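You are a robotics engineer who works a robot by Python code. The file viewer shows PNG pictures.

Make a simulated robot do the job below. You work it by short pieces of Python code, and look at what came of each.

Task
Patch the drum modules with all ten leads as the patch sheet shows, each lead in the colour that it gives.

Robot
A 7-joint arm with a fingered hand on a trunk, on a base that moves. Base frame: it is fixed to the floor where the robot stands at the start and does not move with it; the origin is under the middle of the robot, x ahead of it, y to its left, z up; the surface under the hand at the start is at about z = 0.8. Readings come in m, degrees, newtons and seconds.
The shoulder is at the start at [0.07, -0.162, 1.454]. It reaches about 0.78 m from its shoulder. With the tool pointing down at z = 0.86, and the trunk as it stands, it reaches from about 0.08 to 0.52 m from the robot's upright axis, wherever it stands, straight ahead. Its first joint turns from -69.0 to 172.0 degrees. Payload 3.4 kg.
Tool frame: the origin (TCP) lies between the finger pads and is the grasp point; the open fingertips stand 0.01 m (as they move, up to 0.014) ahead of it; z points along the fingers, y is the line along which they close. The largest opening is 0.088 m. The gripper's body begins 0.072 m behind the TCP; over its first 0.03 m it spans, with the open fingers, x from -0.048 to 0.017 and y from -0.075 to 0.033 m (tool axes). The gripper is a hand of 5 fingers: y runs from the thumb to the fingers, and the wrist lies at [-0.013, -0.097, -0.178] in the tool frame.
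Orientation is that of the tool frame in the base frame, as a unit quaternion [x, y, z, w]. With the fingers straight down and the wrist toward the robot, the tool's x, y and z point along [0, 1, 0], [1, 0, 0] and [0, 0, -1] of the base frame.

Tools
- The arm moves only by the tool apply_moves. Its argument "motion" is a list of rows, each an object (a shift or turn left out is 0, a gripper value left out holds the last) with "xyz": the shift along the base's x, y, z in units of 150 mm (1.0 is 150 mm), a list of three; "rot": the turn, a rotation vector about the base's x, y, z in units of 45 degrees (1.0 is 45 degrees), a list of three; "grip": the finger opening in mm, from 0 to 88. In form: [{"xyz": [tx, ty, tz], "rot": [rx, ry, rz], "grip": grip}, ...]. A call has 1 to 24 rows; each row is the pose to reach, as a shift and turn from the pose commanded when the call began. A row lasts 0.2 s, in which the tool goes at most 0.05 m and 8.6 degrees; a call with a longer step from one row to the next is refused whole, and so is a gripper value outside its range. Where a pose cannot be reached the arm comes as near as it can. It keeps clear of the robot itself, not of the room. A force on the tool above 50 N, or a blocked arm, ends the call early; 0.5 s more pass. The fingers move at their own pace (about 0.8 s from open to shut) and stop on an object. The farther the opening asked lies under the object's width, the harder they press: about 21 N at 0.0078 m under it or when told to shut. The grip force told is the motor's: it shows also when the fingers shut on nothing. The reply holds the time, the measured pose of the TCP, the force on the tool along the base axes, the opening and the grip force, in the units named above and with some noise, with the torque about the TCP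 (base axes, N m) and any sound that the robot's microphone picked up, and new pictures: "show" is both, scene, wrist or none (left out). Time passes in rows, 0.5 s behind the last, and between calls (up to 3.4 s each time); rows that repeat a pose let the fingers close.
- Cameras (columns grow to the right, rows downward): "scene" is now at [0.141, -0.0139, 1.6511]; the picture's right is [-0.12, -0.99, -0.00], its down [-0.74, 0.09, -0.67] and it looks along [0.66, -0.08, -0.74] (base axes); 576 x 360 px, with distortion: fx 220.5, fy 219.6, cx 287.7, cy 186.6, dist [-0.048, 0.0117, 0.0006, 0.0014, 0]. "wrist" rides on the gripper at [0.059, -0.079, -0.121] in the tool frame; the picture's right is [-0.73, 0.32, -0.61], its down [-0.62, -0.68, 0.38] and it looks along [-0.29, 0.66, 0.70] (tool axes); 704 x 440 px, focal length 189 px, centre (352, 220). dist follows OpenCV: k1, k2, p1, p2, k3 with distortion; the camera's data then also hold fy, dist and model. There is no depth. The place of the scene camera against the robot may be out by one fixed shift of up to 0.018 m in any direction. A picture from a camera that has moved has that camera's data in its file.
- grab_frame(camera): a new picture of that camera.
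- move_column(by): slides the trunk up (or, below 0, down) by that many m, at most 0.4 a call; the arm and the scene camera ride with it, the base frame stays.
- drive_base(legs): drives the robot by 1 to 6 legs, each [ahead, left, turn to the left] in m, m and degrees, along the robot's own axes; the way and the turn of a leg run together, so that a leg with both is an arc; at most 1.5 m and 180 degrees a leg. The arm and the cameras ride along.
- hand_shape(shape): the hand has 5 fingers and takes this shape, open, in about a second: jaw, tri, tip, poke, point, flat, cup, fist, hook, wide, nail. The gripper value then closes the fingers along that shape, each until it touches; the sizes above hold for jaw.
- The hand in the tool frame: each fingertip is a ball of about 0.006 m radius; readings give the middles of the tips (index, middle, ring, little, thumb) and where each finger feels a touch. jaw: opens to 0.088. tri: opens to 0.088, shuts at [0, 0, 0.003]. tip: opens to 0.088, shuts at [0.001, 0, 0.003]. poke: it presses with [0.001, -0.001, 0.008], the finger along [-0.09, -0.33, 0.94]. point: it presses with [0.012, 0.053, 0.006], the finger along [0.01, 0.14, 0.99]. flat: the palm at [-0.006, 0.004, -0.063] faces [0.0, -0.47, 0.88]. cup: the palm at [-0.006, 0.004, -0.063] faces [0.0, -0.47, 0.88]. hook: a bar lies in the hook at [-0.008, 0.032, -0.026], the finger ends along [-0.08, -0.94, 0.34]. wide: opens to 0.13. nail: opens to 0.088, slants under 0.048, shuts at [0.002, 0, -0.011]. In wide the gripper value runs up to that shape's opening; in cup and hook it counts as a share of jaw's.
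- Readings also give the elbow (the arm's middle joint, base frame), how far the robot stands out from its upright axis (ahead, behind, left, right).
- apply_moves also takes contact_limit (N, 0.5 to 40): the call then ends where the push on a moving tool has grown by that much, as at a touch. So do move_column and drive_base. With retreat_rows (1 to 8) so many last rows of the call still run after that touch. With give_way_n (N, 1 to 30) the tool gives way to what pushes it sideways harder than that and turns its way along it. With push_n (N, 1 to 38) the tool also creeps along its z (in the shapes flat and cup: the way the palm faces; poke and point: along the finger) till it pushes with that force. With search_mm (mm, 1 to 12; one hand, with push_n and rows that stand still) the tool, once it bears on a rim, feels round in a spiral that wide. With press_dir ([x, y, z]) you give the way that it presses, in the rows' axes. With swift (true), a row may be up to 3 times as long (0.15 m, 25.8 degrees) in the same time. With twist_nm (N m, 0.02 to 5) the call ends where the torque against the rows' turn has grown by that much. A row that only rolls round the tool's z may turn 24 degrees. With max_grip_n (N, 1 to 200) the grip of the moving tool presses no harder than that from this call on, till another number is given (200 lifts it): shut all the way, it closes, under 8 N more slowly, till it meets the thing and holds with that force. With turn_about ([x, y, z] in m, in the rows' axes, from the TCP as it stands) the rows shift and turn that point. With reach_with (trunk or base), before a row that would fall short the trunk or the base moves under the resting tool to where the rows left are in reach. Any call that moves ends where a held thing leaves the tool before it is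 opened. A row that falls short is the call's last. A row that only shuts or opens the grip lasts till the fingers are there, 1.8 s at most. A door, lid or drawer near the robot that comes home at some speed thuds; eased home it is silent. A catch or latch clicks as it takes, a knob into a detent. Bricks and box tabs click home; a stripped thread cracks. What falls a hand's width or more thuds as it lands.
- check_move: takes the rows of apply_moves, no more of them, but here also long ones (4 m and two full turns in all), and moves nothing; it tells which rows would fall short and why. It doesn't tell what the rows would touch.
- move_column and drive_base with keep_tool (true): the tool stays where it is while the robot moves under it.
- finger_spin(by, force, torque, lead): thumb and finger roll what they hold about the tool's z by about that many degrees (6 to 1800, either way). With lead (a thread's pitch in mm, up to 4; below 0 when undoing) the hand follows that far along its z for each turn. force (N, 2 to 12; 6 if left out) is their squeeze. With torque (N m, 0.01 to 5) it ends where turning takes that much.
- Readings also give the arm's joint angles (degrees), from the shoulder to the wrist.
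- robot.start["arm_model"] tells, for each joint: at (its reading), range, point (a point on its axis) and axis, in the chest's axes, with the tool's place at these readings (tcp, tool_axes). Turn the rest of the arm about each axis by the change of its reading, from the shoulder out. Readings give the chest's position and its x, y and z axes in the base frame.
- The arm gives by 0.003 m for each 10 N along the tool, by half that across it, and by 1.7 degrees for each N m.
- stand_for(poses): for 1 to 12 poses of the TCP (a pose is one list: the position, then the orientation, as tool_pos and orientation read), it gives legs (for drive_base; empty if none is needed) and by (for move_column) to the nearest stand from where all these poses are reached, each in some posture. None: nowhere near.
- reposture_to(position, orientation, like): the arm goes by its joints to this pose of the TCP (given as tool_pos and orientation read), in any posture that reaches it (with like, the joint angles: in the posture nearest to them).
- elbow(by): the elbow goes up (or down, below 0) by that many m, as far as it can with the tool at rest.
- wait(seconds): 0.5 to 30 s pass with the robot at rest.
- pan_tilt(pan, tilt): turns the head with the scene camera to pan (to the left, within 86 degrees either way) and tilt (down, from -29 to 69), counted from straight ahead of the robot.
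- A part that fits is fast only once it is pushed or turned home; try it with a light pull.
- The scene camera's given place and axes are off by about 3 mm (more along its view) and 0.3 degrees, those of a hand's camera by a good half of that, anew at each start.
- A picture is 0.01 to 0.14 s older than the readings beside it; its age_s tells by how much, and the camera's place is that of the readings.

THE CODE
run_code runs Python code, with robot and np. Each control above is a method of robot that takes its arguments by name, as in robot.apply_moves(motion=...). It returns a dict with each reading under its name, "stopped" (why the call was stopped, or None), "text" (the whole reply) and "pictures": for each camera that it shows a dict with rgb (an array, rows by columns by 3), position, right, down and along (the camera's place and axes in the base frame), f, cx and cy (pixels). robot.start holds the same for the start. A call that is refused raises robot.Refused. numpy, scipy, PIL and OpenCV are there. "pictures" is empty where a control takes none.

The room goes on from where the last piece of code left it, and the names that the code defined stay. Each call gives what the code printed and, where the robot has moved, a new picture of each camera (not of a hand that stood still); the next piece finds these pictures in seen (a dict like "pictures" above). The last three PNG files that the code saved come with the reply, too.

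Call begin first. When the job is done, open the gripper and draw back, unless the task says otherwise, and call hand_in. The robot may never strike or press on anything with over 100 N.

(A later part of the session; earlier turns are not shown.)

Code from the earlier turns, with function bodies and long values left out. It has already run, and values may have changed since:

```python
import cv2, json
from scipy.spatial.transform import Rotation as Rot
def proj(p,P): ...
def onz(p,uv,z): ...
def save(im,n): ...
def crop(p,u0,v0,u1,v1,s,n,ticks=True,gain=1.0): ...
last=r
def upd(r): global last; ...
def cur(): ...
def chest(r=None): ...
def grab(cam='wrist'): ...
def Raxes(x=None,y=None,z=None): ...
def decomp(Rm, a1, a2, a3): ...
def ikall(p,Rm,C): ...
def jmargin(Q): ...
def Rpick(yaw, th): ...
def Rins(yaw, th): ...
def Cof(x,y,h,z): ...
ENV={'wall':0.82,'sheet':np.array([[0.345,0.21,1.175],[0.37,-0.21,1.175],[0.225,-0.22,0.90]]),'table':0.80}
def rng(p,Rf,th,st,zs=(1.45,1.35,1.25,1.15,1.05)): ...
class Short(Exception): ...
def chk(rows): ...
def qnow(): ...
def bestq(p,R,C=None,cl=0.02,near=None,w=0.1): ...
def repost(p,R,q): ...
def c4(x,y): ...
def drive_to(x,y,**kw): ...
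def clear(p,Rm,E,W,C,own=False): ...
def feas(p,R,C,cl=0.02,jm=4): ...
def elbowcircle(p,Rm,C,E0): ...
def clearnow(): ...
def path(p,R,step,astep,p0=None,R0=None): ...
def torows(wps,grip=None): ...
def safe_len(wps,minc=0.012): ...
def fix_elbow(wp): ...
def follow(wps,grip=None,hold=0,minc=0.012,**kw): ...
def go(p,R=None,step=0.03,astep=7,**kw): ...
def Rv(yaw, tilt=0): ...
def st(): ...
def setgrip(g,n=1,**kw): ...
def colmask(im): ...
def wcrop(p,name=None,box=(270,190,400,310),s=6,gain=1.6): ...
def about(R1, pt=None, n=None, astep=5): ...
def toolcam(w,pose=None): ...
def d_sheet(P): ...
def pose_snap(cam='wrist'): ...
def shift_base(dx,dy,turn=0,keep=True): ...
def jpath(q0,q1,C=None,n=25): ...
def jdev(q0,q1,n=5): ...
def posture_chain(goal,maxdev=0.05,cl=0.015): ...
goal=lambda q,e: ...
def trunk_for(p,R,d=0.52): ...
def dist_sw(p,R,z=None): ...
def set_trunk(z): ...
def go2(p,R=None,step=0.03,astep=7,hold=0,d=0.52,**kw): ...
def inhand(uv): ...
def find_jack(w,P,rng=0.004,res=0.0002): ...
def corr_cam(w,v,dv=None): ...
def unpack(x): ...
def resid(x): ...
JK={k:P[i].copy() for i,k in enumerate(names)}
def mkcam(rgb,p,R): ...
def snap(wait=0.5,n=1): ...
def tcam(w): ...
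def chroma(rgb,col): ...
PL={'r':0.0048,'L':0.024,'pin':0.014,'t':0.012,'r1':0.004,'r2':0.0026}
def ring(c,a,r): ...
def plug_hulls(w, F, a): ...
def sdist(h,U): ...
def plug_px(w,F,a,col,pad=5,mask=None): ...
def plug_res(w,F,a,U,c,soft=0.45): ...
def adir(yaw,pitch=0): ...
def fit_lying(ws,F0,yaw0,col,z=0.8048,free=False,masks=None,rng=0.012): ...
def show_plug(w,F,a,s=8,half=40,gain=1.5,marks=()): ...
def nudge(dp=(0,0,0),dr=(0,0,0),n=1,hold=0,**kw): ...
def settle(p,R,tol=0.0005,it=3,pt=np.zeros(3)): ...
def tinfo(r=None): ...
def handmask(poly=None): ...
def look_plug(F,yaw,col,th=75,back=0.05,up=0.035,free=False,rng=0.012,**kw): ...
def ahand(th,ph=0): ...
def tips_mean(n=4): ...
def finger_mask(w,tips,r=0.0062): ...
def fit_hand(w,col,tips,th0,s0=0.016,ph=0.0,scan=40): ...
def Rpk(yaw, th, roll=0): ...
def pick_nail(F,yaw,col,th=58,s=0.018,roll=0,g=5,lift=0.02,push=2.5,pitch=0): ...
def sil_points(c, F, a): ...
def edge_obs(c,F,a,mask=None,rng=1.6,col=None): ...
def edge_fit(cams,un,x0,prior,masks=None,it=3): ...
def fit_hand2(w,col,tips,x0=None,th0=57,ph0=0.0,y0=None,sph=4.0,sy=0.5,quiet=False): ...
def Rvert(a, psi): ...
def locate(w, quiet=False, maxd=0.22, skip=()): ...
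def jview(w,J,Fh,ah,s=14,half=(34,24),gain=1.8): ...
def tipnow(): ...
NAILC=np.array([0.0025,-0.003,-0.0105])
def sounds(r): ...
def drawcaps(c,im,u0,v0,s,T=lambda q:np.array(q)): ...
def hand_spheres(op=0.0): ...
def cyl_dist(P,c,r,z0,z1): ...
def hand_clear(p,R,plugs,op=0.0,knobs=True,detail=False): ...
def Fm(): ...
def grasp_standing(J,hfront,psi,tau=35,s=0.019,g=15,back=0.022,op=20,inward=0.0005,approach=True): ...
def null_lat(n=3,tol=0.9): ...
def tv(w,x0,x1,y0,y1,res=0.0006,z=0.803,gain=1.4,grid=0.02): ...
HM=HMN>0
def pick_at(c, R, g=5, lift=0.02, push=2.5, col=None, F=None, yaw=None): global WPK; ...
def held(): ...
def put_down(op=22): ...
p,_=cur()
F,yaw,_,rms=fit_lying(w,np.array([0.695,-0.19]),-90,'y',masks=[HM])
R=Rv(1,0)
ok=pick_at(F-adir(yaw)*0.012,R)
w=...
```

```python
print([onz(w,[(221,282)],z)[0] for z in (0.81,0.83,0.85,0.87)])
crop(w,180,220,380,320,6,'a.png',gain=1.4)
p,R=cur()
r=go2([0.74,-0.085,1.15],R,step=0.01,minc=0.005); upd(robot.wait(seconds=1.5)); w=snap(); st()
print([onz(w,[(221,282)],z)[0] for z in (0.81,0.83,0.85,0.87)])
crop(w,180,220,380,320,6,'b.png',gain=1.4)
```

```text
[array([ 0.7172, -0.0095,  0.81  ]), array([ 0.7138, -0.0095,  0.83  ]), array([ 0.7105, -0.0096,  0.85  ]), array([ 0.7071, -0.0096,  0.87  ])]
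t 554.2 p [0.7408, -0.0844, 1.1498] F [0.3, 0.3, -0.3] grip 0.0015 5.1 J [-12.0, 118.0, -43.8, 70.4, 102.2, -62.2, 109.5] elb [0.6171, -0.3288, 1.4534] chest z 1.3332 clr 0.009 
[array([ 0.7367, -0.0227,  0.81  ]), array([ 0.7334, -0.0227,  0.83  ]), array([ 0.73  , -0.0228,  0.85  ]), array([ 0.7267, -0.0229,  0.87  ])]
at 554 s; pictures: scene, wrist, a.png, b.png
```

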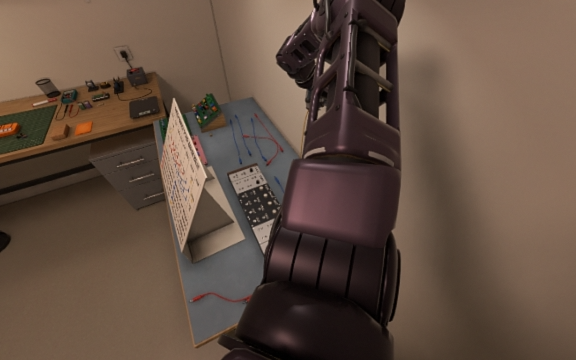

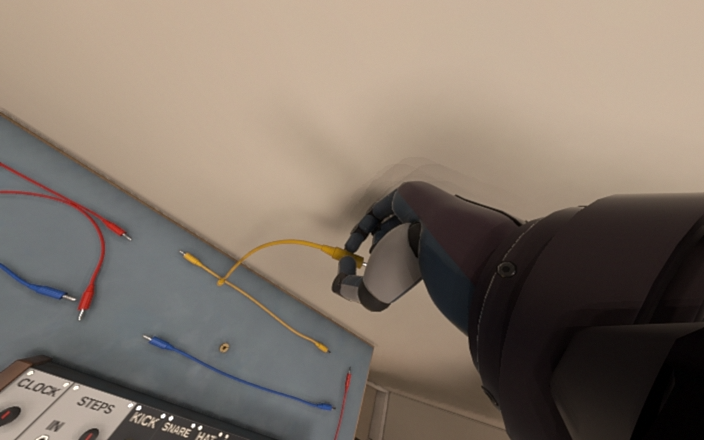

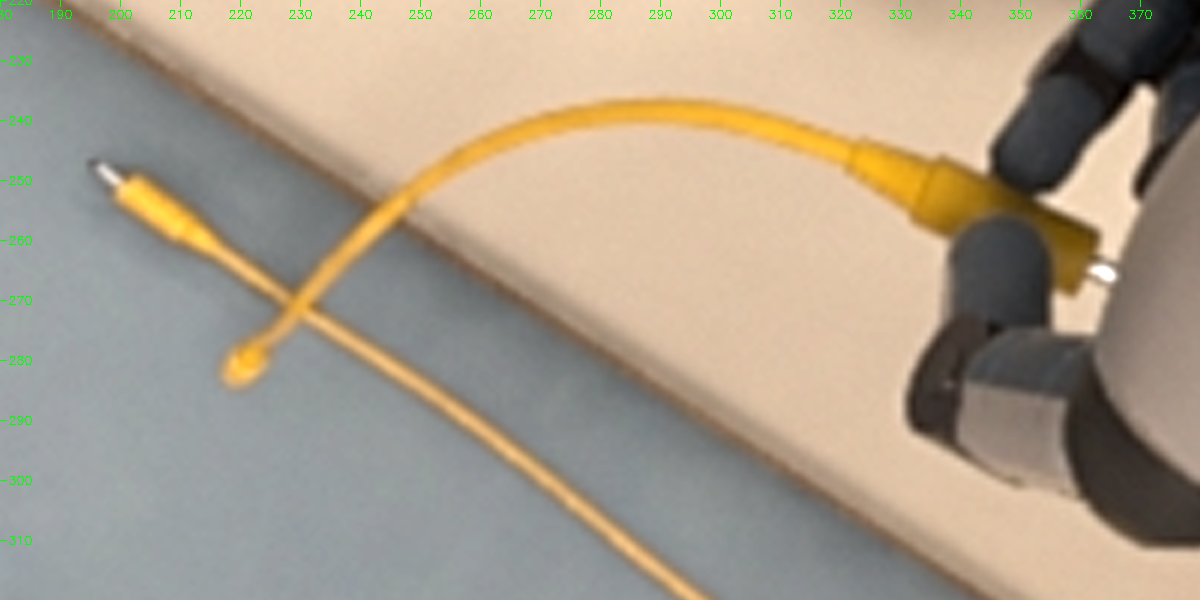

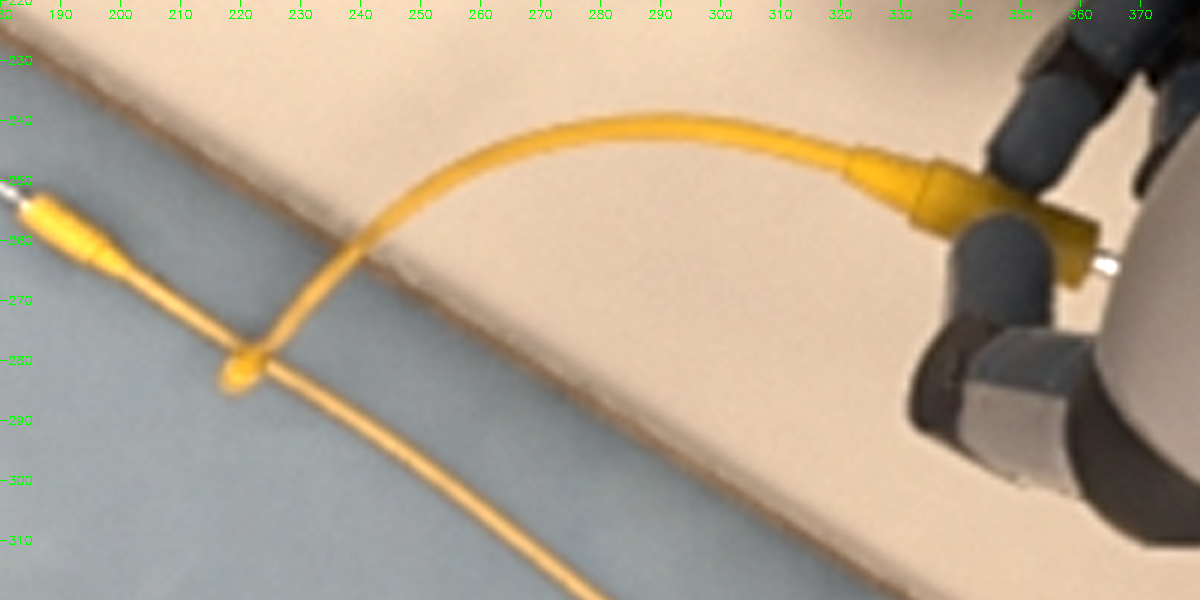

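```python
go2([0.738,-0.09,1.13],R,step=0.01,minc=0.005)
go2([0.735,-0.145,1.10],Rv(5,0),step=0.015,minc=0.005); st()
go2([0.735,-0.26,0.96],Rv(15,0),step=0.02,minc=0.005); st(); w=snap(); 
go2([0.735,-0.365,0.83],Rv(15,0),step=0.02,minc=0.005); st()
go2([0.735,-0.37,0.812],Rv(10,0),step=0.01,minc=0.005); put_down(); 
go2([0.69,-0.30,0.95],Rv(45,0)); w2=snap(); st()
save(np.vstack([tv(w,0.55,0.8,-0.46,0.2,grid=0.05),tv(w2,0.55,0.8,-0.46,0.2,grid=0.05)]),'a.png')
```

```text
t 560.8 p [0.7348, -0.1448, 1.1001] F [0.5, -0.2, 0.0] grip 0.0014 5.2 J [-25.2, 106.1, -43.7, 83.3, 79.7, -45.9, 137.7] elb [0.6321, -0.3138, 1.4962] chest z 1.4446 clr 0.014 
t 564.4 p [0.7354, -0.2594, 0.9606] F [0.0, 0.4, -0.4] grip 0.0014 4.9 J [-28.8, 85.3, -48.4, 89.2, 36.2, -46.4, 166.4] elb [0.6723, -0.3519, 1.3968] chest z 1.4445 clr 0.012 
t 568.9 p [0.7353, -0.3653, 0.8274] F [0.3, 0.2, -0.2] grip 0.0014 5.0 J [-34.1, 50.2, -30.1, 68.2, 11.3, -49.8, 158.2] elb [0.6752, -0.469, 1.2604] chest z 1.4455 clr 0.012 
t 577.9 p [0.6921, -0.3028, 0.9513] F [1.0, 1.0, 0.8] grip 0.0222 0.0 J [-63.5, 73.2, -12.1, 101.3, 0.3, -53.9, 157.7] elb [0.7082, -0.4068, 1.3778] chest z 1.4459 clr 0.027
at 578 s; pictures: scene, wrist, a.png
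```

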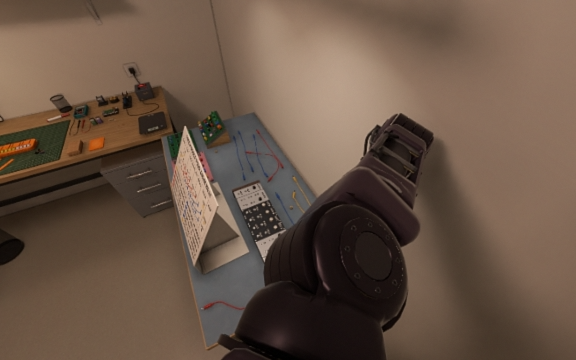

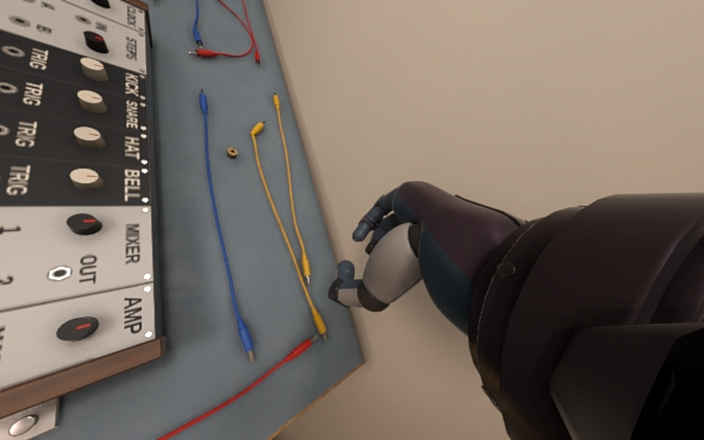

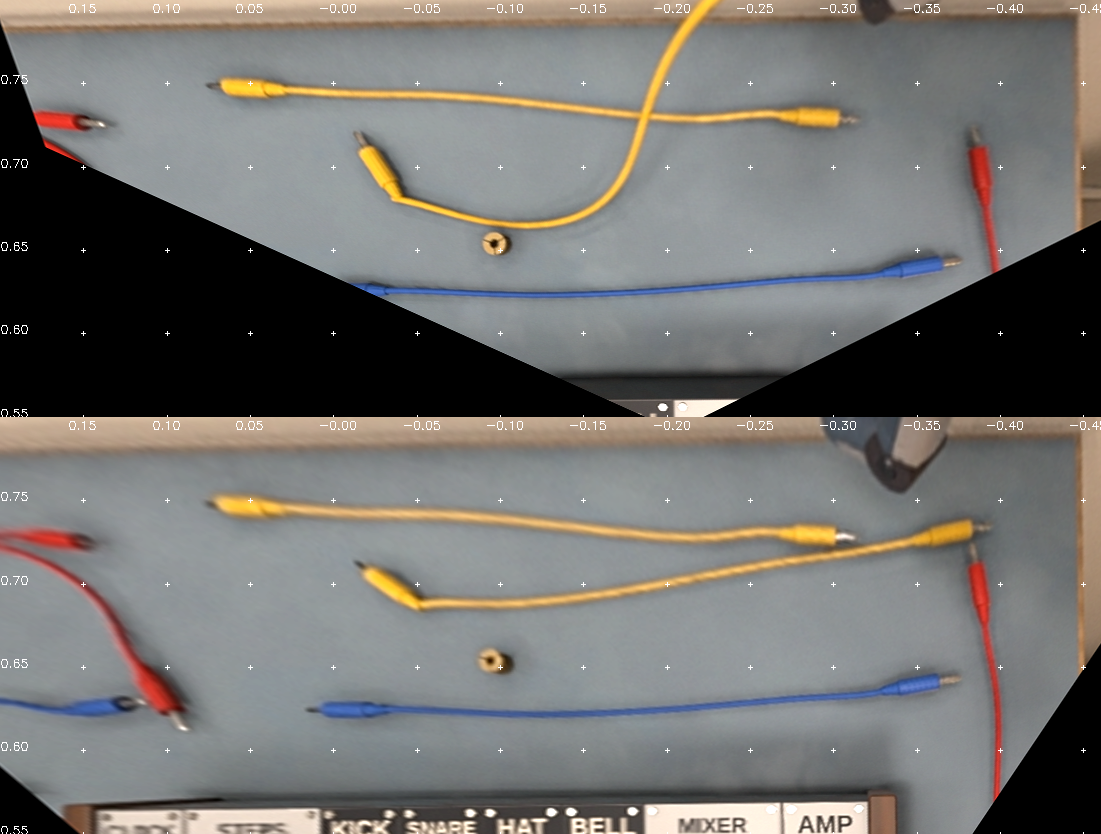

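```python
yaws=np.arange(-180,180,15)
def pickmap(x,y,th=57,C0=None):
    C0=C0 or chest(); s_=''
    for yw in yaws:
        R=Rpick(yw,th); p=np.array([x,y,0.8048])-R.apply([0.002,-0.002,-0.0082]); best=-1
        hc=hand_clear(p,R,{},0.008)[0]
        for z in (1.445,1.35,1.25,1.15,1.05):
            Q,E=feas(p,R,(np.r_[C0[0][:2],z],C0[1]),cl=0.015,jm=1)
            if len(Q): best=max(best,jmargin(Q).max())
        s_+=('.' if best<0 else ('x' if hc<0.003 else ('#' if best>10 else '+')))
    return s_
print('             -180  -90   0     90')
for x,y in [(0.64,-0.35),(0.60,-0.40),(0.66,-0.27),(0.68,-0.17),(0.66,-0.17),(0.68,-0.02),(0.68,0.04),(0.625,-0.02),(0.50,-0.41),(0.35,-0.33),(0.37,-0.27),(0.73,-0.30)]:
    print('%.3f %.2f '%(x,y),pickmap(x,y),' V:',pickmap(x,y,89))
```

```text
-180  -90   0     90
0.640 -0.35  .......##xxxxx##########  V: #####..#################
0.600 -0.40  ##...#xxxxxx############  V: ########################
0.660 -0.27  ..........+#xxxx#######.  V: ###........#############
0.680 -0.17  ............+##########.  V: ##...........+##########
0.660 -0.17  ............xxxx#######.  V: ###..........+##########
0.680 -0.02  ...............########.  V: ##...............#######
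0.680 0.04  .................######.  V: #...................####
0.625 -0.02  #...............xxx#####  V: ####.............xxx####
0.500 -0.41  ####xxxxxxx#######+#####  V: ########################
0.350 -0.33  #xx#####......++++######  V: ############....########
0.370 -0.27  xxxxx##.........++###xxx  V: ##########...........###
0.730 -0.30  ...........########.....  V: ..............#####...##
at 578 s; pictures: none, as the robot has not moved
```

```python
lib18=r'''
def Rhang(yaw,pitch,th=57):
    R=Rpick(yaw,th); a=adir(yaw); ax=np.cross(a,[0,0,1.]); return Rot.from_rotvec(ax*np.radians(pitch))*R
def at_pinch(c,R): return np.array(c,float)-R.apply(NAILC)
def gop(c,R,**kw): return go2(at_pinch(c,R),R,**kw)
def pinch_now():
    p,R=cur(); return p+R.apply(NAILC)
PLUGGED={}
def plugs_xy(skip=()): return {k:JK[k][:2] for k in PLUGGED if k not in skip}
def fit_lying_edge(w,F,yaw,mask,z=0.8048):
    un=lambda x:(np.array([x[0]/1000,x[1]/1000,z]),adir(x[2]))
    x,ob,s=edge_fit([w],un,[F[0]*1000,F[1]*1000,yaw],lambda y:np.zeros(0),[mask]); return un(x)[0],x[2]
'''
exec(lib18); open('lib18.py','w').write(lib18)
go2([0.66,-0.15,0.95],Rv(30,0))
F,yaw,w=look_plug(np.array([0.625,0.0]),112,'b',th=62,back=0.05,up=0.05,rng=0.012)
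F,yaw,_,rms=fit_lying(w,np.array([0.625,0.0]),90,'b',masks=[HM]); print(F,yaw,rms,fit_lying_edge(w,F,yaw,HM))
save(show_plug(w,F,adir(yaw),s=6),'a.png'); st()
for yw in (90,100,105,110,115):
    R=Rpick(yw,57); print(yw,hand_clear(F-adir(yaw)*0.018-R.apply([0.002,-0.002,-0.0082]),R,{},0.008))
```

```text
plug [0.624  0.0012 0.8048] yaw 90.4 rms 0.17
[0.624  0.0012 0.8048] 90.42125628768052 0.16930504558651877 (array([0.6239, 0.0019, 0.8048]), np.float64(90.7397705944628))
t 584.6 p [0.6442, -0.0454, 0.8542] F [-0.9, 0.0, 0.0] grip 0.0222 0.1 J [-11.6, 60.1, -11.6, 62.0, 14.2, -45.0, 137.3] elb [0.6374, -0.3769, 1.1576] chest z 1.3217 clr 0.095 
90 (np.float64(-0.0008391670431059303), 'case')
100 (np.float64(0.003090137372280262), 'case')
105 (np.float64(0.005497459085644814), 'case')
110 (np.float64(0.008176200608303492), 'case')
115 (np.float64(0.011105975099800387), 'case')
at 585 s; pictures: scene, wrist, a.png
```

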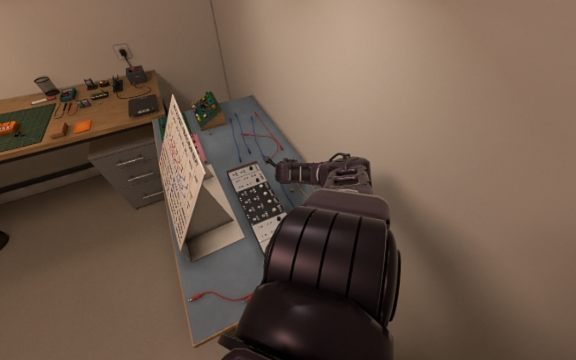

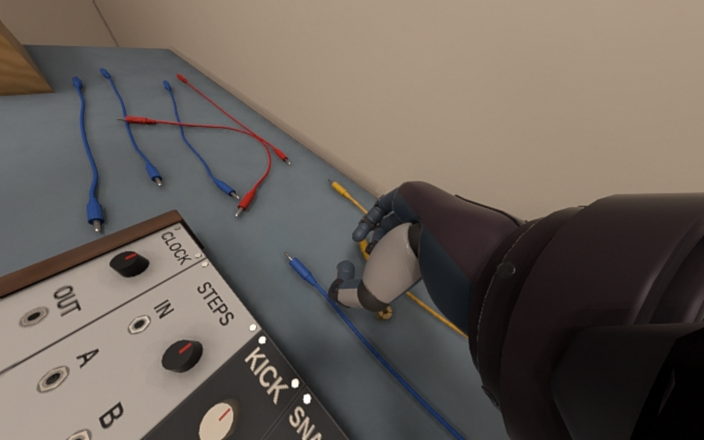

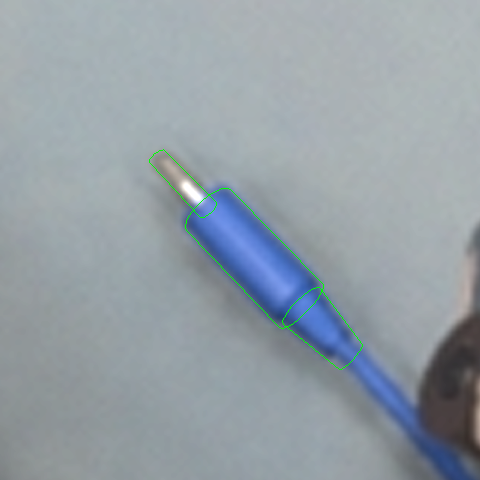

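```python
import inspect, time
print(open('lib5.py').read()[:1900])
import types
fs=[(k,str(inspect.signature(v))) for k,v in globals().items() if isinstance(v,types.FunctionType) and v.__module__ in ('__main__',None,'builtins')]
print('; '.join(k+s for k,s in fs))
print(PL); print({k:np.round(v,4).tolist() for k,v in JK.items()}); print(ENV)
st()
```

```text
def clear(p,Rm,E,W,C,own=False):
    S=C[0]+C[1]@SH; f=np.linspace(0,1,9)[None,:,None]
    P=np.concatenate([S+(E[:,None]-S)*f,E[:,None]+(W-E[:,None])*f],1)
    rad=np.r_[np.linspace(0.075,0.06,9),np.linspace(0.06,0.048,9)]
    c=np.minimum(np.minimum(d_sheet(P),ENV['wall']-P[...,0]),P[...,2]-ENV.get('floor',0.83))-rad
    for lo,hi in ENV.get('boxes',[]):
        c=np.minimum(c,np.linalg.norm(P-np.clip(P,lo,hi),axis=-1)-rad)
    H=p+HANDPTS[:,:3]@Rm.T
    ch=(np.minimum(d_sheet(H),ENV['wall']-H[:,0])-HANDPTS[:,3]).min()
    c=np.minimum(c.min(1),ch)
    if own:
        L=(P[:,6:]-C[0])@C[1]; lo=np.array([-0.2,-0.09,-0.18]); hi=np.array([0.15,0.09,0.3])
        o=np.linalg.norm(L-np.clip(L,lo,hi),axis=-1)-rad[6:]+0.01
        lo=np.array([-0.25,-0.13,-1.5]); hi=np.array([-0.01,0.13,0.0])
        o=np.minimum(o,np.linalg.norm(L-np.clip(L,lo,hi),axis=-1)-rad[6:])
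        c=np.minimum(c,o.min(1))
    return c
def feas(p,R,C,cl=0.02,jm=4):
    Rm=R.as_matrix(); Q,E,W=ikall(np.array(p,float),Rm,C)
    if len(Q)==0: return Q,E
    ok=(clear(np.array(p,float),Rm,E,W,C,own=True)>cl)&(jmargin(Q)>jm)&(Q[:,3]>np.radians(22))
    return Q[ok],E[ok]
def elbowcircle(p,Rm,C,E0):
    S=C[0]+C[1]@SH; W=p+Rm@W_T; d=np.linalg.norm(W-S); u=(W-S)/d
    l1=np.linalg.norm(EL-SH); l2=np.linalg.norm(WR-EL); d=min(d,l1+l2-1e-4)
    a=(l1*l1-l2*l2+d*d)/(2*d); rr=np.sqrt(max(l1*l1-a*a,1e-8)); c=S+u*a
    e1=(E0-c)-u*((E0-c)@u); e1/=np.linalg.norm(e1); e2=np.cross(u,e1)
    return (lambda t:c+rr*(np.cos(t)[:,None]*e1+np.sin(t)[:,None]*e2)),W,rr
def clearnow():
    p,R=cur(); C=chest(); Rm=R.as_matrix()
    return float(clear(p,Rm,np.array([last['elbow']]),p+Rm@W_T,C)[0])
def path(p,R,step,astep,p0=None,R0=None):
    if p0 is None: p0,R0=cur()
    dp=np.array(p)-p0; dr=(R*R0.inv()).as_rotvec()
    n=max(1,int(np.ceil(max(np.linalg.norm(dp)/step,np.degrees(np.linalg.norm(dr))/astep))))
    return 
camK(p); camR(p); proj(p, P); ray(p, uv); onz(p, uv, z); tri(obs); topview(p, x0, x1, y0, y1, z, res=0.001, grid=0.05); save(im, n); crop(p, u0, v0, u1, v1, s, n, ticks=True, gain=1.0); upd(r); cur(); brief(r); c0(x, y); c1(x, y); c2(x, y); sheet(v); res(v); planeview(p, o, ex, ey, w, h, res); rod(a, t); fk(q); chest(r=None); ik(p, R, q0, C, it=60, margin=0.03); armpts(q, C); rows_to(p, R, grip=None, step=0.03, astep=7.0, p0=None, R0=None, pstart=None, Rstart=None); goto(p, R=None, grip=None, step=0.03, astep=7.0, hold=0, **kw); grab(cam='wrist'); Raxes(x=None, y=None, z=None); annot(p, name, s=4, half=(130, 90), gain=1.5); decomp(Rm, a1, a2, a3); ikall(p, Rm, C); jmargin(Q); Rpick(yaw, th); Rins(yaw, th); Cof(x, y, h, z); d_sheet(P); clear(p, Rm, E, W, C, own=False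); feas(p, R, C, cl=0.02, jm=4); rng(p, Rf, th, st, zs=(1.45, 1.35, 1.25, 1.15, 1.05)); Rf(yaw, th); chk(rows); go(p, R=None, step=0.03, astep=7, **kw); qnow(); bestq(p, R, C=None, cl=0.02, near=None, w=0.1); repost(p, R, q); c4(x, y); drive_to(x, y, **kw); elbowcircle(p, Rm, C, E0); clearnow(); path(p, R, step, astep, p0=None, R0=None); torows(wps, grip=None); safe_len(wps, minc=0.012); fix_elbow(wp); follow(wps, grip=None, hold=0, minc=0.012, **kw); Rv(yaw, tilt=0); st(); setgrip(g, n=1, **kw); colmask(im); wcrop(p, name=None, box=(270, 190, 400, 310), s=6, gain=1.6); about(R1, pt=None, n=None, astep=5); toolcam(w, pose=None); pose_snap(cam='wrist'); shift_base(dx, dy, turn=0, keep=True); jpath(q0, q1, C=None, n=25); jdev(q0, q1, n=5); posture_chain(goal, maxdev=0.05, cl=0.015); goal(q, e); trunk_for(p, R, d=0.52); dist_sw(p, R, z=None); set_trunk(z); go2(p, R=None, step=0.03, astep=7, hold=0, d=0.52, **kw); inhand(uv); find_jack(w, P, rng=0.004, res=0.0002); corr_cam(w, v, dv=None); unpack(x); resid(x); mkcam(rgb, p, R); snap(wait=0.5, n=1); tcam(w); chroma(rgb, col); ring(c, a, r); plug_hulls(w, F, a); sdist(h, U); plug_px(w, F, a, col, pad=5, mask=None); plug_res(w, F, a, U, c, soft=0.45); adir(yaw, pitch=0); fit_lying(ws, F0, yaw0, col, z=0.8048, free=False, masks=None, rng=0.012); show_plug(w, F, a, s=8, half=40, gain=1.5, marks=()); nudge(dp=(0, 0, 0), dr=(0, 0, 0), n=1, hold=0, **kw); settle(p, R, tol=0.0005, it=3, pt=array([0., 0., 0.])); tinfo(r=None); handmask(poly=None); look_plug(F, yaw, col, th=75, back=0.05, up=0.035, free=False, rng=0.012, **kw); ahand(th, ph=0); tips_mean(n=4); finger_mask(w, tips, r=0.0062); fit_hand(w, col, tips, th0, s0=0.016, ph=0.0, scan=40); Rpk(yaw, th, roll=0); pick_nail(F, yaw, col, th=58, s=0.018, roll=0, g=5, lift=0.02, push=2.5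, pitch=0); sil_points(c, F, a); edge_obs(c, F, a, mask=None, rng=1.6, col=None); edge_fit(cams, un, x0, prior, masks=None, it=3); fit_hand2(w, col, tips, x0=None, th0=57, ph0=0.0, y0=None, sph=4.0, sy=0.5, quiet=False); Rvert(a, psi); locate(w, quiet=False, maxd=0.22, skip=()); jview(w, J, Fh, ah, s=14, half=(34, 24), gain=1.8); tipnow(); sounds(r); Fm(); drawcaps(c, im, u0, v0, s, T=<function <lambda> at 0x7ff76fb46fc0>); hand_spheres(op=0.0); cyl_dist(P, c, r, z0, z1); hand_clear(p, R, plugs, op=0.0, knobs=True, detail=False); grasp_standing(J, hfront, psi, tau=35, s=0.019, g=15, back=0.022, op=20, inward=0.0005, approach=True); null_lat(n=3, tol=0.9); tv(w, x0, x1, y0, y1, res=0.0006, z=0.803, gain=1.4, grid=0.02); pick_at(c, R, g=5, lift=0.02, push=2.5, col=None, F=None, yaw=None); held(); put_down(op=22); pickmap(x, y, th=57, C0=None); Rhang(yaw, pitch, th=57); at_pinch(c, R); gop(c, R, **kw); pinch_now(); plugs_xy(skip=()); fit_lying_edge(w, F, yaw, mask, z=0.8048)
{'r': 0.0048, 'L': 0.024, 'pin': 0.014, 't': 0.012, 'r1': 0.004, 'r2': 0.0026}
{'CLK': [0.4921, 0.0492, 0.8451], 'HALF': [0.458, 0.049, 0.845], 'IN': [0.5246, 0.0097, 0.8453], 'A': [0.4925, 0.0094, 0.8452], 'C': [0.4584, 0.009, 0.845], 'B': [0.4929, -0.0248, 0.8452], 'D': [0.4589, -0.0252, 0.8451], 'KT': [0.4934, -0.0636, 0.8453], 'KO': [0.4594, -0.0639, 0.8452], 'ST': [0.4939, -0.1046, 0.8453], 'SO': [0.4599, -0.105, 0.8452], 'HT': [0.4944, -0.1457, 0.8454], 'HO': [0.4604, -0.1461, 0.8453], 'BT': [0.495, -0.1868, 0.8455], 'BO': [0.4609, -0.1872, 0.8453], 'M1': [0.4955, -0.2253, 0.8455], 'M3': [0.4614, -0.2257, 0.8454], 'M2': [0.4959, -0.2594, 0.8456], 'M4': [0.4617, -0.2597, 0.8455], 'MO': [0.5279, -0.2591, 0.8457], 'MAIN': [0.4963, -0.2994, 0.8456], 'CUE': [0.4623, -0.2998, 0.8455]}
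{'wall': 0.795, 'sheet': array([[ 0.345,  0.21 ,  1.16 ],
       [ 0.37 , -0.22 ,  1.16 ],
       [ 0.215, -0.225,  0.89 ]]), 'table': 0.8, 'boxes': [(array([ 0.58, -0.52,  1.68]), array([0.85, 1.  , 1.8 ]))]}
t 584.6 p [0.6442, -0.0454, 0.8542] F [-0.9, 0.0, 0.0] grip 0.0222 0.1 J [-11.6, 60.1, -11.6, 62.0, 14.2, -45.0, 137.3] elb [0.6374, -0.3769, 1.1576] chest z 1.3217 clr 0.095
at 585 s; pictures: none, as the robot has not moved
```

```python
w=snap(n=2); s=grab('scene')
save(cv2.resize(w['rgb'],None,fx=2,fy=2,interpolation=cv2.INTER_CUBIC),'w.png')
save(cv2.resize(s['rgb'],None,fx=2,fy=2,interpolation=cv2.INTER_CUBIC),'s.png')
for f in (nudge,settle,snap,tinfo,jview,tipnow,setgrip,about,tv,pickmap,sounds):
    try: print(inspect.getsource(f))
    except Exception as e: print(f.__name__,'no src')
print(last['text'])
```

```text
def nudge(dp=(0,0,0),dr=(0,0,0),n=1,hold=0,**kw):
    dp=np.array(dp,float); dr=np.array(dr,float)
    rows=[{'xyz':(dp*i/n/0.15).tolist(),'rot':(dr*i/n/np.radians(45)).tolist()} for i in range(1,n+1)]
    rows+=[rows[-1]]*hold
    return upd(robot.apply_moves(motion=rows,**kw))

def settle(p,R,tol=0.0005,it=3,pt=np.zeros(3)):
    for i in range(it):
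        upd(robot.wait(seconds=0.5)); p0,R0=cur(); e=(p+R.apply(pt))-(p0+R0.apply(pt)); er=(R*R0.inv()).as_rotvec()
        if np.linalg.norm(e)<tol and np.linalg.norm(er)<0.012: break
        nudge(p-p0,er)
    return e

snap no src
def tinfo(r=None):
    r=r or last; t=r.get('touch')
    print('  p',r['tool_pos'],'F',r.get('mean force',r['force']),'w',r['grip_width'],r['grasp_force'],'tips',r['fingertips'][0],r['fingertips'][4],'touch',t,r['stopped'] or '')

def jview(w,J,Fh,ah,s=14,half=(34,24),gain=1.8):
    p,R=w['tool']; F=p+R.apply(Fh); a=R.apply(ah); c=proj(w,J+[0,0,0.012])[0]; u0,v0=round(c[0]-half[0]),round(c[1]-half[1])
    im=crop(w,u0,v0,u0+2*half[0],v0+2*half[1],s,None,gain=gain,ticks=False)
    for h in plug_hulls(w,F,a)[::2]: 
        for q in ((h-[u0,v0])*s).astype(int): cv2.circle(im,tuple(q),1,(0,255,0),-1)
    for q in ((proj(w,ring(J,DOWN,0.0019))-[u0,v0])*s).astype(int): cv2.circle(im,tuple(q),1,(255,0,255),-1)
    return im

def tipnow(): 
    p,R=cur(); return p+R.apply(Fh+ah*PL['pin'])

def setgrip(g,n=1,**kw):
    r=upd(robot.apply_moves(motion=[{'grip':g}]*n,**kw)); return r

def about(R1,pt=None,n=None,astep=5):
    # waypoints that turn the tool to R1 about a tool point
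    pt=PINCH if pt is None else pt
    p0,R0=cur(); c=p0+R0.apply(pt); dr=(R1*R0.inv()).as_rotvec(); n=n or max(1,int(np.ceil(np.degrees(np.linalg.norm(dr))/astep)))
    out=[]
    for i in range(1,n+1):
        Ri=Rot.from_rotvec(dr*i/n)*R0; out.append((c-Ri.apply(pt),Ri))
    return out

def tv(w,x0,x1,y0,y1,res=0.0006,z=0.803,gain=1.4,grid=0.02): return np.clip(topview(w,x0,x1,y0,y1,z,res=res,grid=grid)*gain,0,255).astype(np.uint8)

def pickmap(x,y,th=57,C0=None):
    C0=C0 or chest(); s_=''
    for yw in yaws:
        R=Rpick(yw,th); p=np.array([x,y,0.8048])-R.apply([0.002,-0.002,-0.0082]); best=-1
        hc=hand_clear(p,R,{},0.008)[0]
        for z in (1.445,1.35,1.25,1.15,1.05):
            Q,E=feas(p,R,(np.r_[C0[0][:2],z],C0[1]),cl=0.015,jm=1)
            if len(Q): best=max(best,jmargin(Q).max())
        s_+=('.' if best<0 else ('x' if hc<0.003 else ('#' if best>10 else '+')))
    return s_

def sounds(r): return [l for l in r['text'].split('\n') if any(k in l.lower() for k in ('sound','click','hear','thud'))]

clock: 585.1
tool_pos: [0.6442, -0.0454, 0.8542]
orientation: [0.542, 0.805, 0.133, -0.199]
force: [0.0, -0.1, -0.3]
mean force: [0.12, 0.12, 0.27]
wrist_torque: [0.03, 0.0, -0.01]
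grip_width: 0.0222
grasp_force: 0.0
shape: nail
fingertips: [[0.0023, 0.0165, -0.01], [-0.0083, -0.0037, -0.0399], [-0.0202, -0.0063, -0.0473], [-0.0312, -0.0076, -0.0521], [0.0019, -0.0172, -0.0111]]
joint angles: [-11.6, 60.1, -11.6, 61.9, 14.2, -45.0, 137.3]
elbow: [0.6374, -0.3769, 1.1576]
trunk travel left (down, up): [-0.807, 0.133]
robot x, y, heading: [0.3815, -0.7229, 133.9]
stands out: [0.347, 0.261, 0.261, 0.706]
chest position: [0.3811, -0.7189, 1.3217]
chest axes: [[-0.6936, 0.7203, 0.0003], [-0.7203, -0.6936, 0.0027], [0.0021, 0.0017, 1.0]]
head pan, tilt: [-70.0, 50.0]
at 585 s; pictures: scene, wrist, w.png, s.png
```

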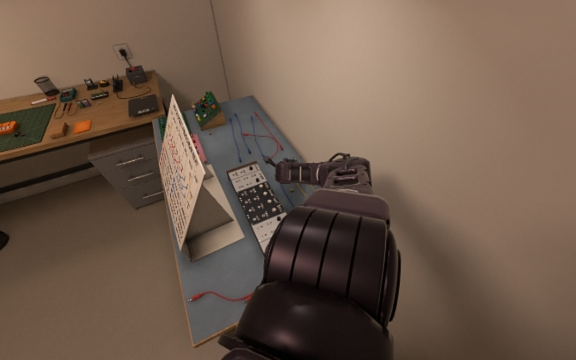

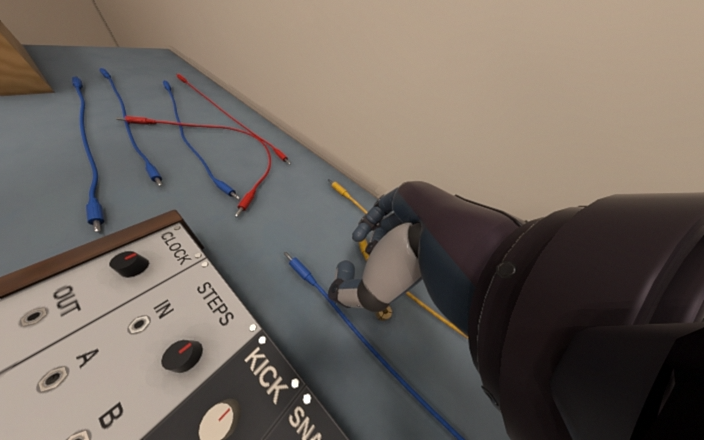

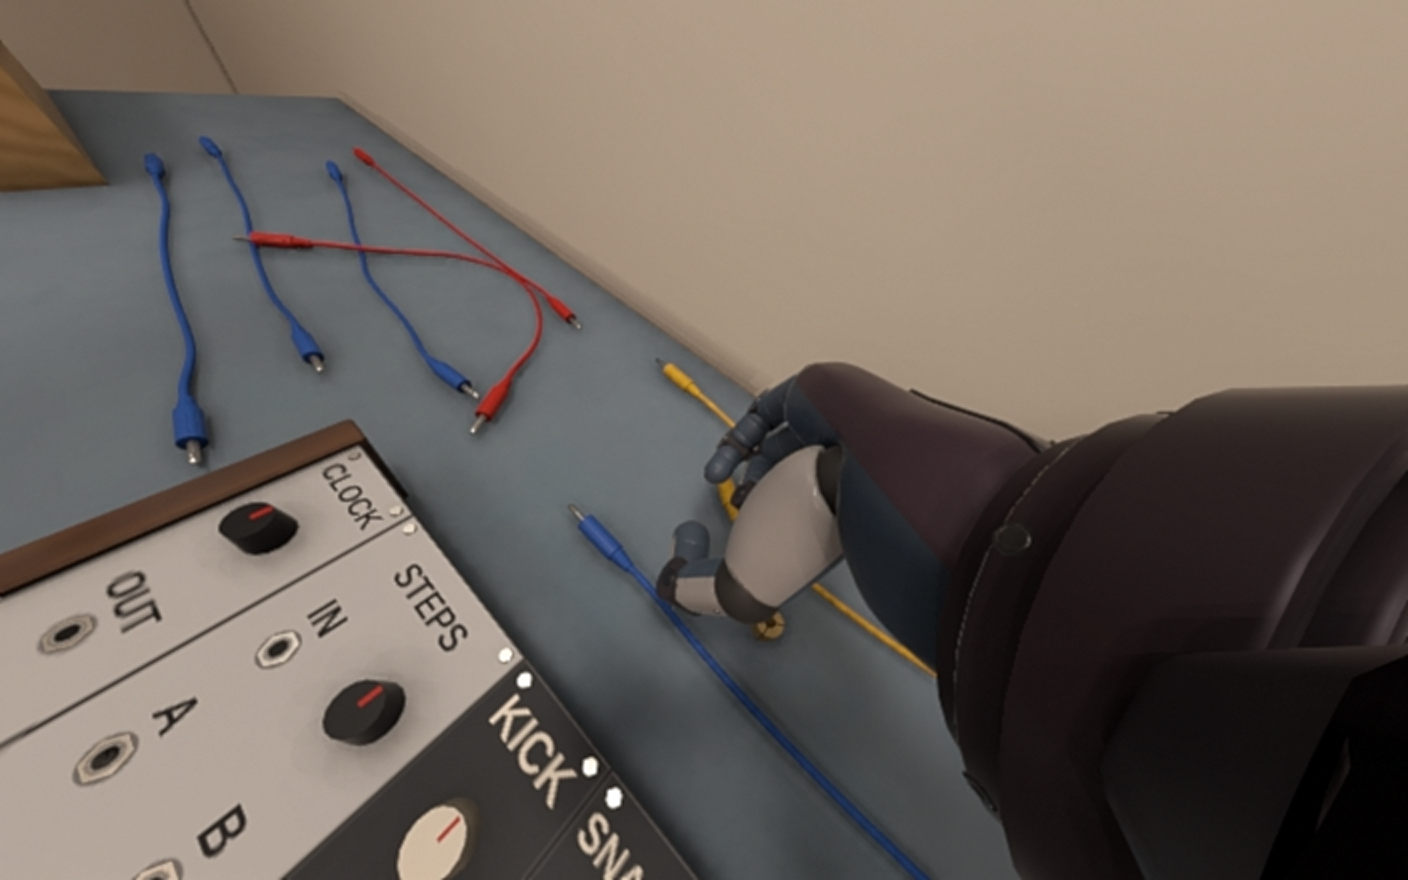

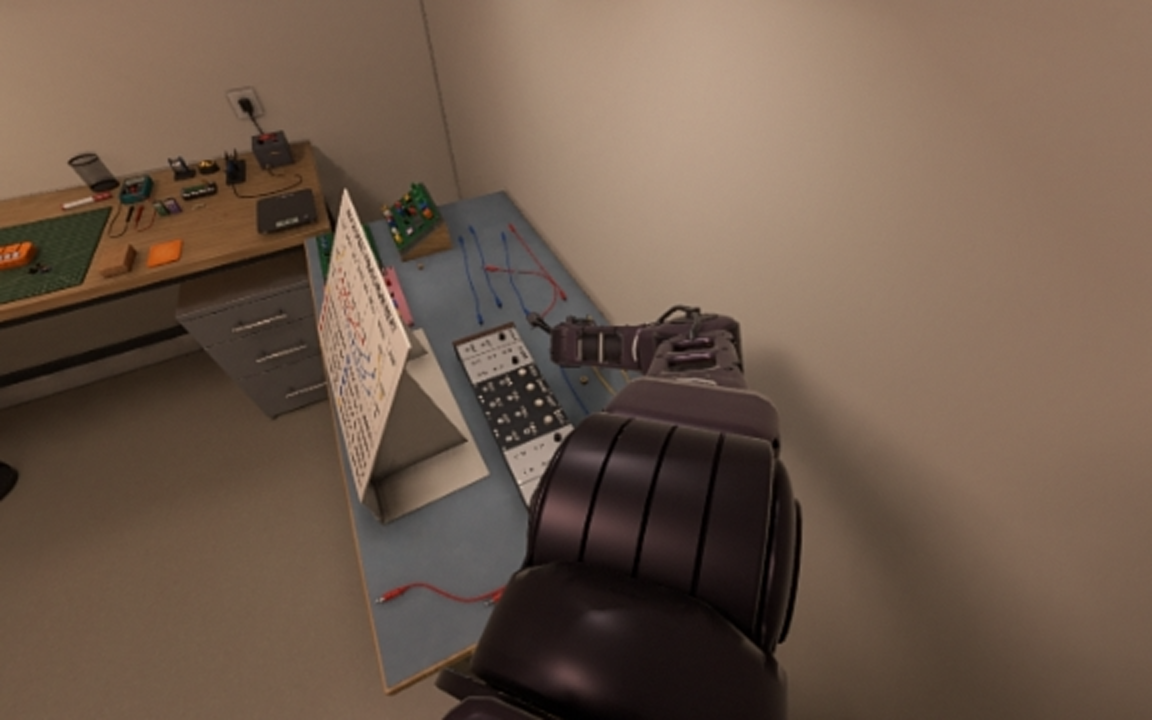

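```python
F,yaw,pit,rms=fit_lying(w,F,90,'b',masks=[HM],rng=0.006); print(F,yaw,rms)
R=Rpick(105,57); c=F-adir(yaw)*0.018
print(hand_clear(c-R.apply([0.002,-0.002,-0.0082]),R,{},0.011,detail=True))
ok=pick_at(c,R,lift=0.015); print(ok); st()
Fw,yw,_,rms=fit_lying(WPK,F,yaw,'b',masks=[finger_mask(WPK,np.array(last['fingertips'])[[0,4]])],rng=0); print(Fw,yw,rms)
w=snap(n=2)
save(np.hstack([show_plug(WPK,Fw,adir(yw)),wcrop(w,None,box=(310,205,390,285),s=8)]),'a.png')
```

```text
[0.624  0.0014 0.8048] 90.27199106330505 0.16585060932826434
{'knob': np.float64(0.020196063697916218), 'case': np.float64(0.00397064335177167), 'sheet': np.float64(0.12467945077611096), 'wall': np.float64(0.12632767404407824)}
  down at -1.0 mm [0]
  p [0.6252, -0.0139, 0.811] F [-1.0, -0.2, 0.0] w 0.0045 3.3 tips [0.0033, 0.0068, -0.0099] [0.0021, -0.012, -0.0126] touch [[0.0021, 0.0027, -0.0086], None, None, None, [0.0018, -0.0073, -0.0104]] 
True
t 597.5 p [0.6252, -0.0139, 0.811] F [-1.0, -0.2, 0.0] grip 0.0045 3.3 J [-3.1, 57.7, -10.6, 60.3, 10.1, -51.8, 140.4] elb [0.6187, -0.3662, 1.0795] chest z 1.2505 clr 0.075 
[0.6206 0.001  0.8048] 100.91026457891827 0.31809690923773337
at 598 s; pictures: scene, wrist, a.png
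```

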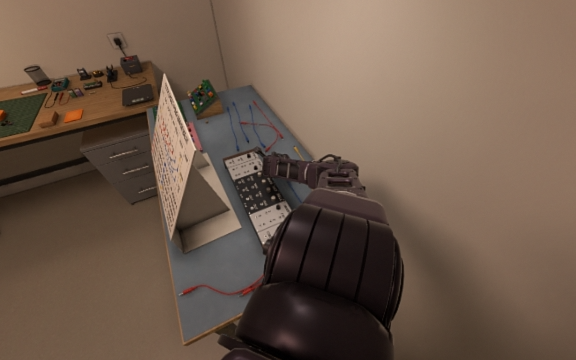

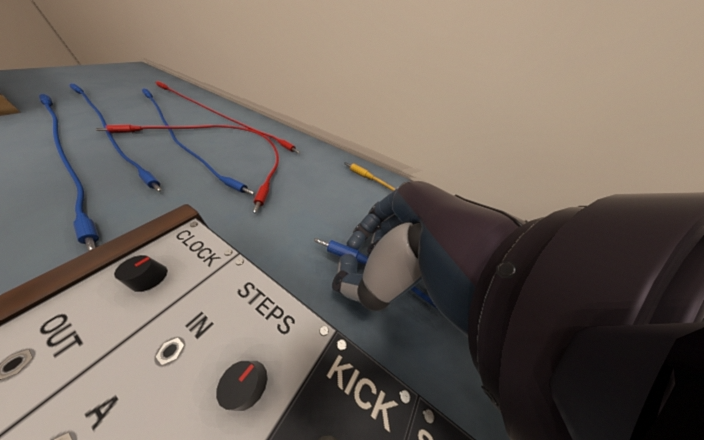

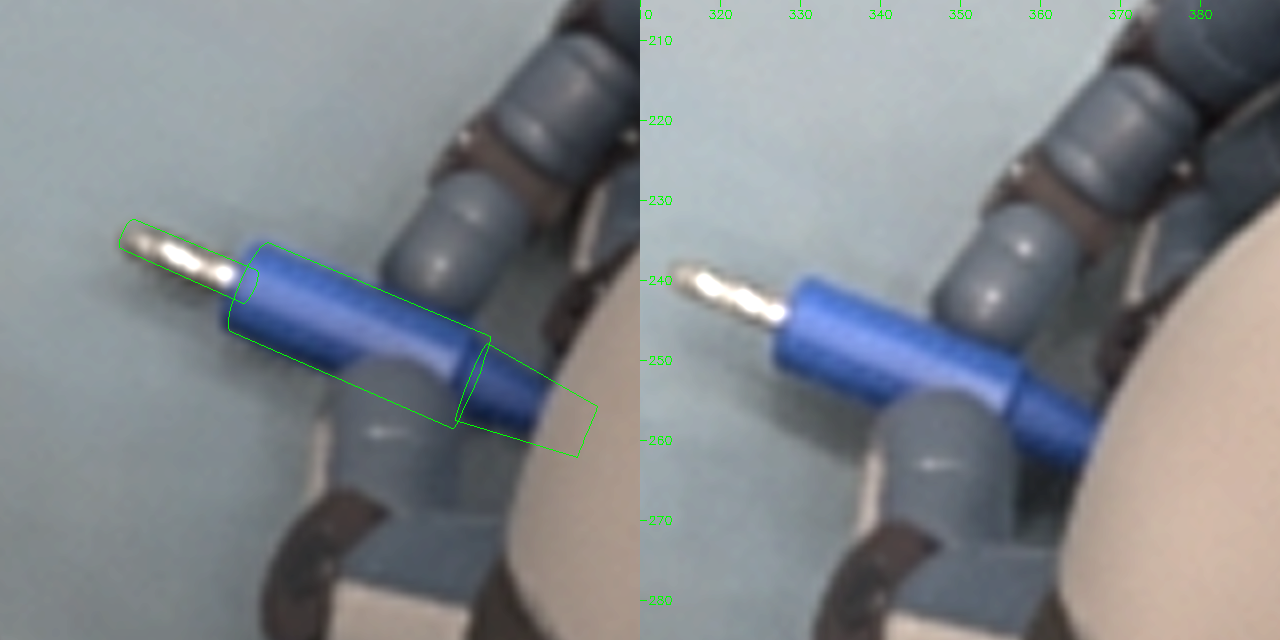

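```python
tp=tips_mean(); w=snap(n=3)
Fe,ye=fit_lying_edge(WPK,Fw,yw,finger_mask(WPK,tp)); a_t=WPK['tool'][1].inv().apply(adir(ye)); print(Fe,ye,'phi on table',np.degrees(np.arcsin(a_t[1])),'theta',np.degrees(np.arctan2(a_t[0],a_t[2])))
Fh,ah,xh=fit_hand2(w,'b',tp,ph0=-3.5,sph=0.5)
Fh2,ah2,xh2=fit_hand2(w,'b',tp,ph0=0,sph=4)
order=[('SO','M3'),('KO','M1'),('HO','M4'),('BO','M2'),('D','HT'),('C','KT'),('B','BT'),('A','ST'),('CLK','IN'),('MO','MAIN')]
def best_psi(k,pl,psis=range(95,175,5),verbose=True):
    J=JK[k]; out=[]
    for psi in psis:
        cs=[]
        for tau,h,op in ((57,0.008+0.018,0.0),(57,0.008+0.018,0.010),(35,0.008+0.019,0.009),(35,0.019,0.0),(35,0.019,0.009)):
            R=Rins(psi,tau); cs.append(hand_clear(J+[0,0,h]-R.apply(NAILC),R,pl,op))
        out.append((min(cs),psi))
    return out
done={}
for a_,b_ in order:
    for k in (a_,b_):
        o=best_psi(k,done); print(k.ljust(4),' '.join('%d:%.0f'%(ps,c[0]*1000) for c,ps in o)); done[k]=JK[k][:2]
```

```text
[0.6208 0.002  0.8048] 98.22566017189605 phi on table 6.666885175485464 theta 56.93165433171206
  in hand: theta 68.4 front 18.5 mm out 2.5 mm rms 0.29 tip [ 0.0319 -0.0046  0.0031]
  edge fit: theta 63.5 front 19.2 out 1.7 phi -3.5 dy 0.1  n 41 rms 0.36 tip [ 0.0316 -0.0045  0.0052]
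  in hand: theta 62.6 front 18.4 mm out 2.5 mm rms 0.29 tip [ 0.0303 -0.0026  0.006 ]
  edge fit: theta 54.5 front 19.8 out 2.5 phi 5.4 dy 0.1  n 46 rms 0.65 tip [0.0286 0.0006 0.0105]
SO   95:10 100:10 105:10 110:10 115:10 120:10 125:10 130:10 135:10 140:10 145:10 150:10 155:10 160:10 165:10 170:10
M3   95:10 100:10 105:10 110:10 115:10 120:10 125:10 130:10 135:10 140:10 145:10 150:10 155:10 160:10 165:10 170:10
KO   95:10 100:10 105:8 110:4 115:2 120:-1 125:-3 130:-5 135:-7 140:-7 145:-7 150:-8 155:-8 160:-8 165:-4 170:-2
M1   95:-2 100:0 105:3 110:5 115:6 120:8 125:10 130:10 135:10 140:10 145:10 150:10 155:10 160:10 165:10 170:10
HO   95:10 100:10 105:10 110:10 115:10 120:10 125:10 130:10 135:10 140:10 145:10 150:10 155:9 160:6 165:3 170:0
M4   95:10 100:10 105:10 110:10 115:10 120:8 125:6 130:4 135:3 140:2 145:-0 150:-2 155:-3 160:-4 165:-4 170:-3
BO   95:2 100:2 105:3 110:4 115:3 120:0 125:-2 130:-4 135:-7 140:-7 145:-9 150:-8 155:-7 160:-8 165:-6 170:-4
M2   95:-2 100:0 105:3 110:5 115:8 120:10 125:10 130:9 135:9 140:9 145:10 150:8 155:5 160:3 165:0 170:-3
D    95:9 100:9 105:8 110:5 115:3 120:0 125:-3 130:-5 135:-7 140:-7 145:-9 150:-8 155:-8 160:-8 165:-6 170:-4
HT   95:-2 100:-1 105:-0 110:1 115:1 120:2 125:4 130:6 135:9 140:10 145:10 150:10 155:10 160:10 165:10 170:10
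C    95:9 100:9 105:9 110:7 115:5 120:3 125:1 130:-1 135:-3 140:-4 145:-6 150:-8 155:-8 160:-7 165:-8 170:-6
KT   95:-2 100:-1 105:-0 110:1 115:1 120:2 125:4 130:6 135:9 140:10 145:10 150:10 155:10 160:10 165:10 170:10
B    95:-3 100:-2 105:-2 110:-1 115:-0 120:0 125:-3 130:-4 135:-7 140:-7 145:-9 150:-8 155:-8 160:-8 165:-6 170:-4
BT   95:-3 100:-3 105:-2 110:-1 115:-0 120:0 125:-2 130:-4 135:-7 140:-7 145:-9 150:-8 155:-7 160:-8 165:-6 170:-4
A    95:-5 100:-5 105:-4 110:-4 115:-2 120:-0 125:0 130:-2 135:-3 140:-5 145:-6 150:-8 155:-8 160:-7 165:-8 170:-6
ST   95:-2 100:-1 105:-0 110:1 115:1 120:-1 125:-3 130:-5 135:-7 140:-7 145:-7 150:-7 155:-8 160:-8 165:-4 170:-2
CLK  95:-3 100:-2 105:-1 110:0 115:1 120:-1 125:-3 130:-5 135:-7 140:-7 145:-8 150:-8 155:-8 160:-8 165:-5 170:-3
IN   95:-6 100:-7 105:-6 110:-5 115:-4 120:-2 125:1 130:3 135:5 140:8 145:8 150:6 155:5 160:4 165:3 170:2
MO   95:-3 100:-1 105:2 110:4 115:6 120:8 125:10 130:10 135:9 140:7 145:5 150:4 155:3 160:3 165:3 170:3
MAIN 95:4 100:4 105:4 110:5 115:6 120:8 125:10 130:9 135:7 140:6 145:5 150:3 155:1 160:-0 165:-2 170:-2
at 601 s; pictures: scene, wrist
```

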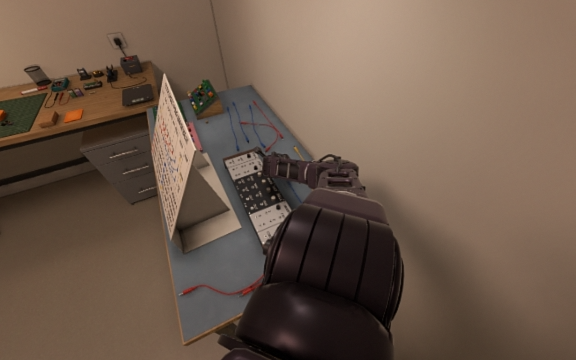

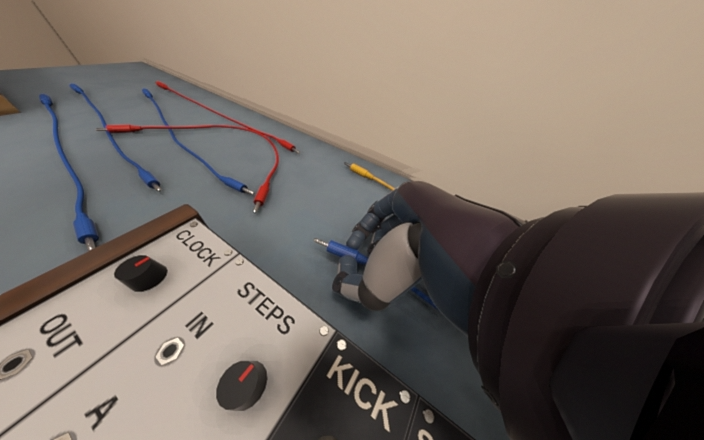

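```python
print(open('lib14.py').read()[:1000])
w=snap(n=6); c=tcam(w)
def ov(c,F,a,s=14,box=(308,228,372,272),gain=1.6):
    u0,v0,u1,v1=box; im=crop(c,u0,v0,u1,v1,s,None,gain=gain,ticks=False)
    for s0,r0 in ((0,PL['r']),(-PL['L'],PL['r']),(PL['pin'],0.0012)):
        for q in ((proj(c,ring(F+a*s0,a,r0))-[u0,v0])*s).astype(int): cv2.circle(im,tuple(q),1,(0,255,0),-1)
    return im
save(np.vstack([ov(c,Fh,ah),ov(c,Fh2,ah2)]),'a.png')
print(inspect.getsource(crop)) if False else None
```

```text
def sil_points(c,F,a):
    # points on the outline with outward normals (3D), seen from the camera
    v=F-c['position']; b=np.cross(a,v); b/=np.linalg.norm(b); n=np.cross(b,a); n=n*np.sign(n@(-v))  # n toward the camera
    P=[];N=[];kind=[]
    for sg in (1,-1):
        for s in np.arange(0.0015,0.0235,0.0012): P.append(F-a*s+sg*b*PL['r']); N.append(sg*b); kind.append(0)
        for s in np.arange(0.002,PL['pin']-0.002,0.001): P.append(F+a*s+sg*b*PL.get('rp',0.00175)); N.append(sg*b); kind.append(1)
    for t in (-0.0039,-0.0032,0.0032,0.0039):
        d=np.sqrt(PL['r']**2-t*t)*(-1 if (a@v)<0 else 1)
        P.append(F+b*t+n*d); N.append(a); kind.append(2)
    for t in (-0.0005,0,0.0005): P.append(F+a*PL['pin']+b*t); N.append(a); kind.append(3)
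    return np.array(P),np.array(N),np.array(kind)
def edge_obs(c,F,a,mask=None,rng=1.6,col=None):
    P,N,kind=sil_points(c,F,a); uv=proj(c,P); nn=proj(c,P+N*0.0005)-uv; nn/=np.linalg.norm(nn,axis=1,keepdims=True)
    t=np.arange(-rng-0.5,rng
at 601 s; pictures: scene, wrist, a.png
```

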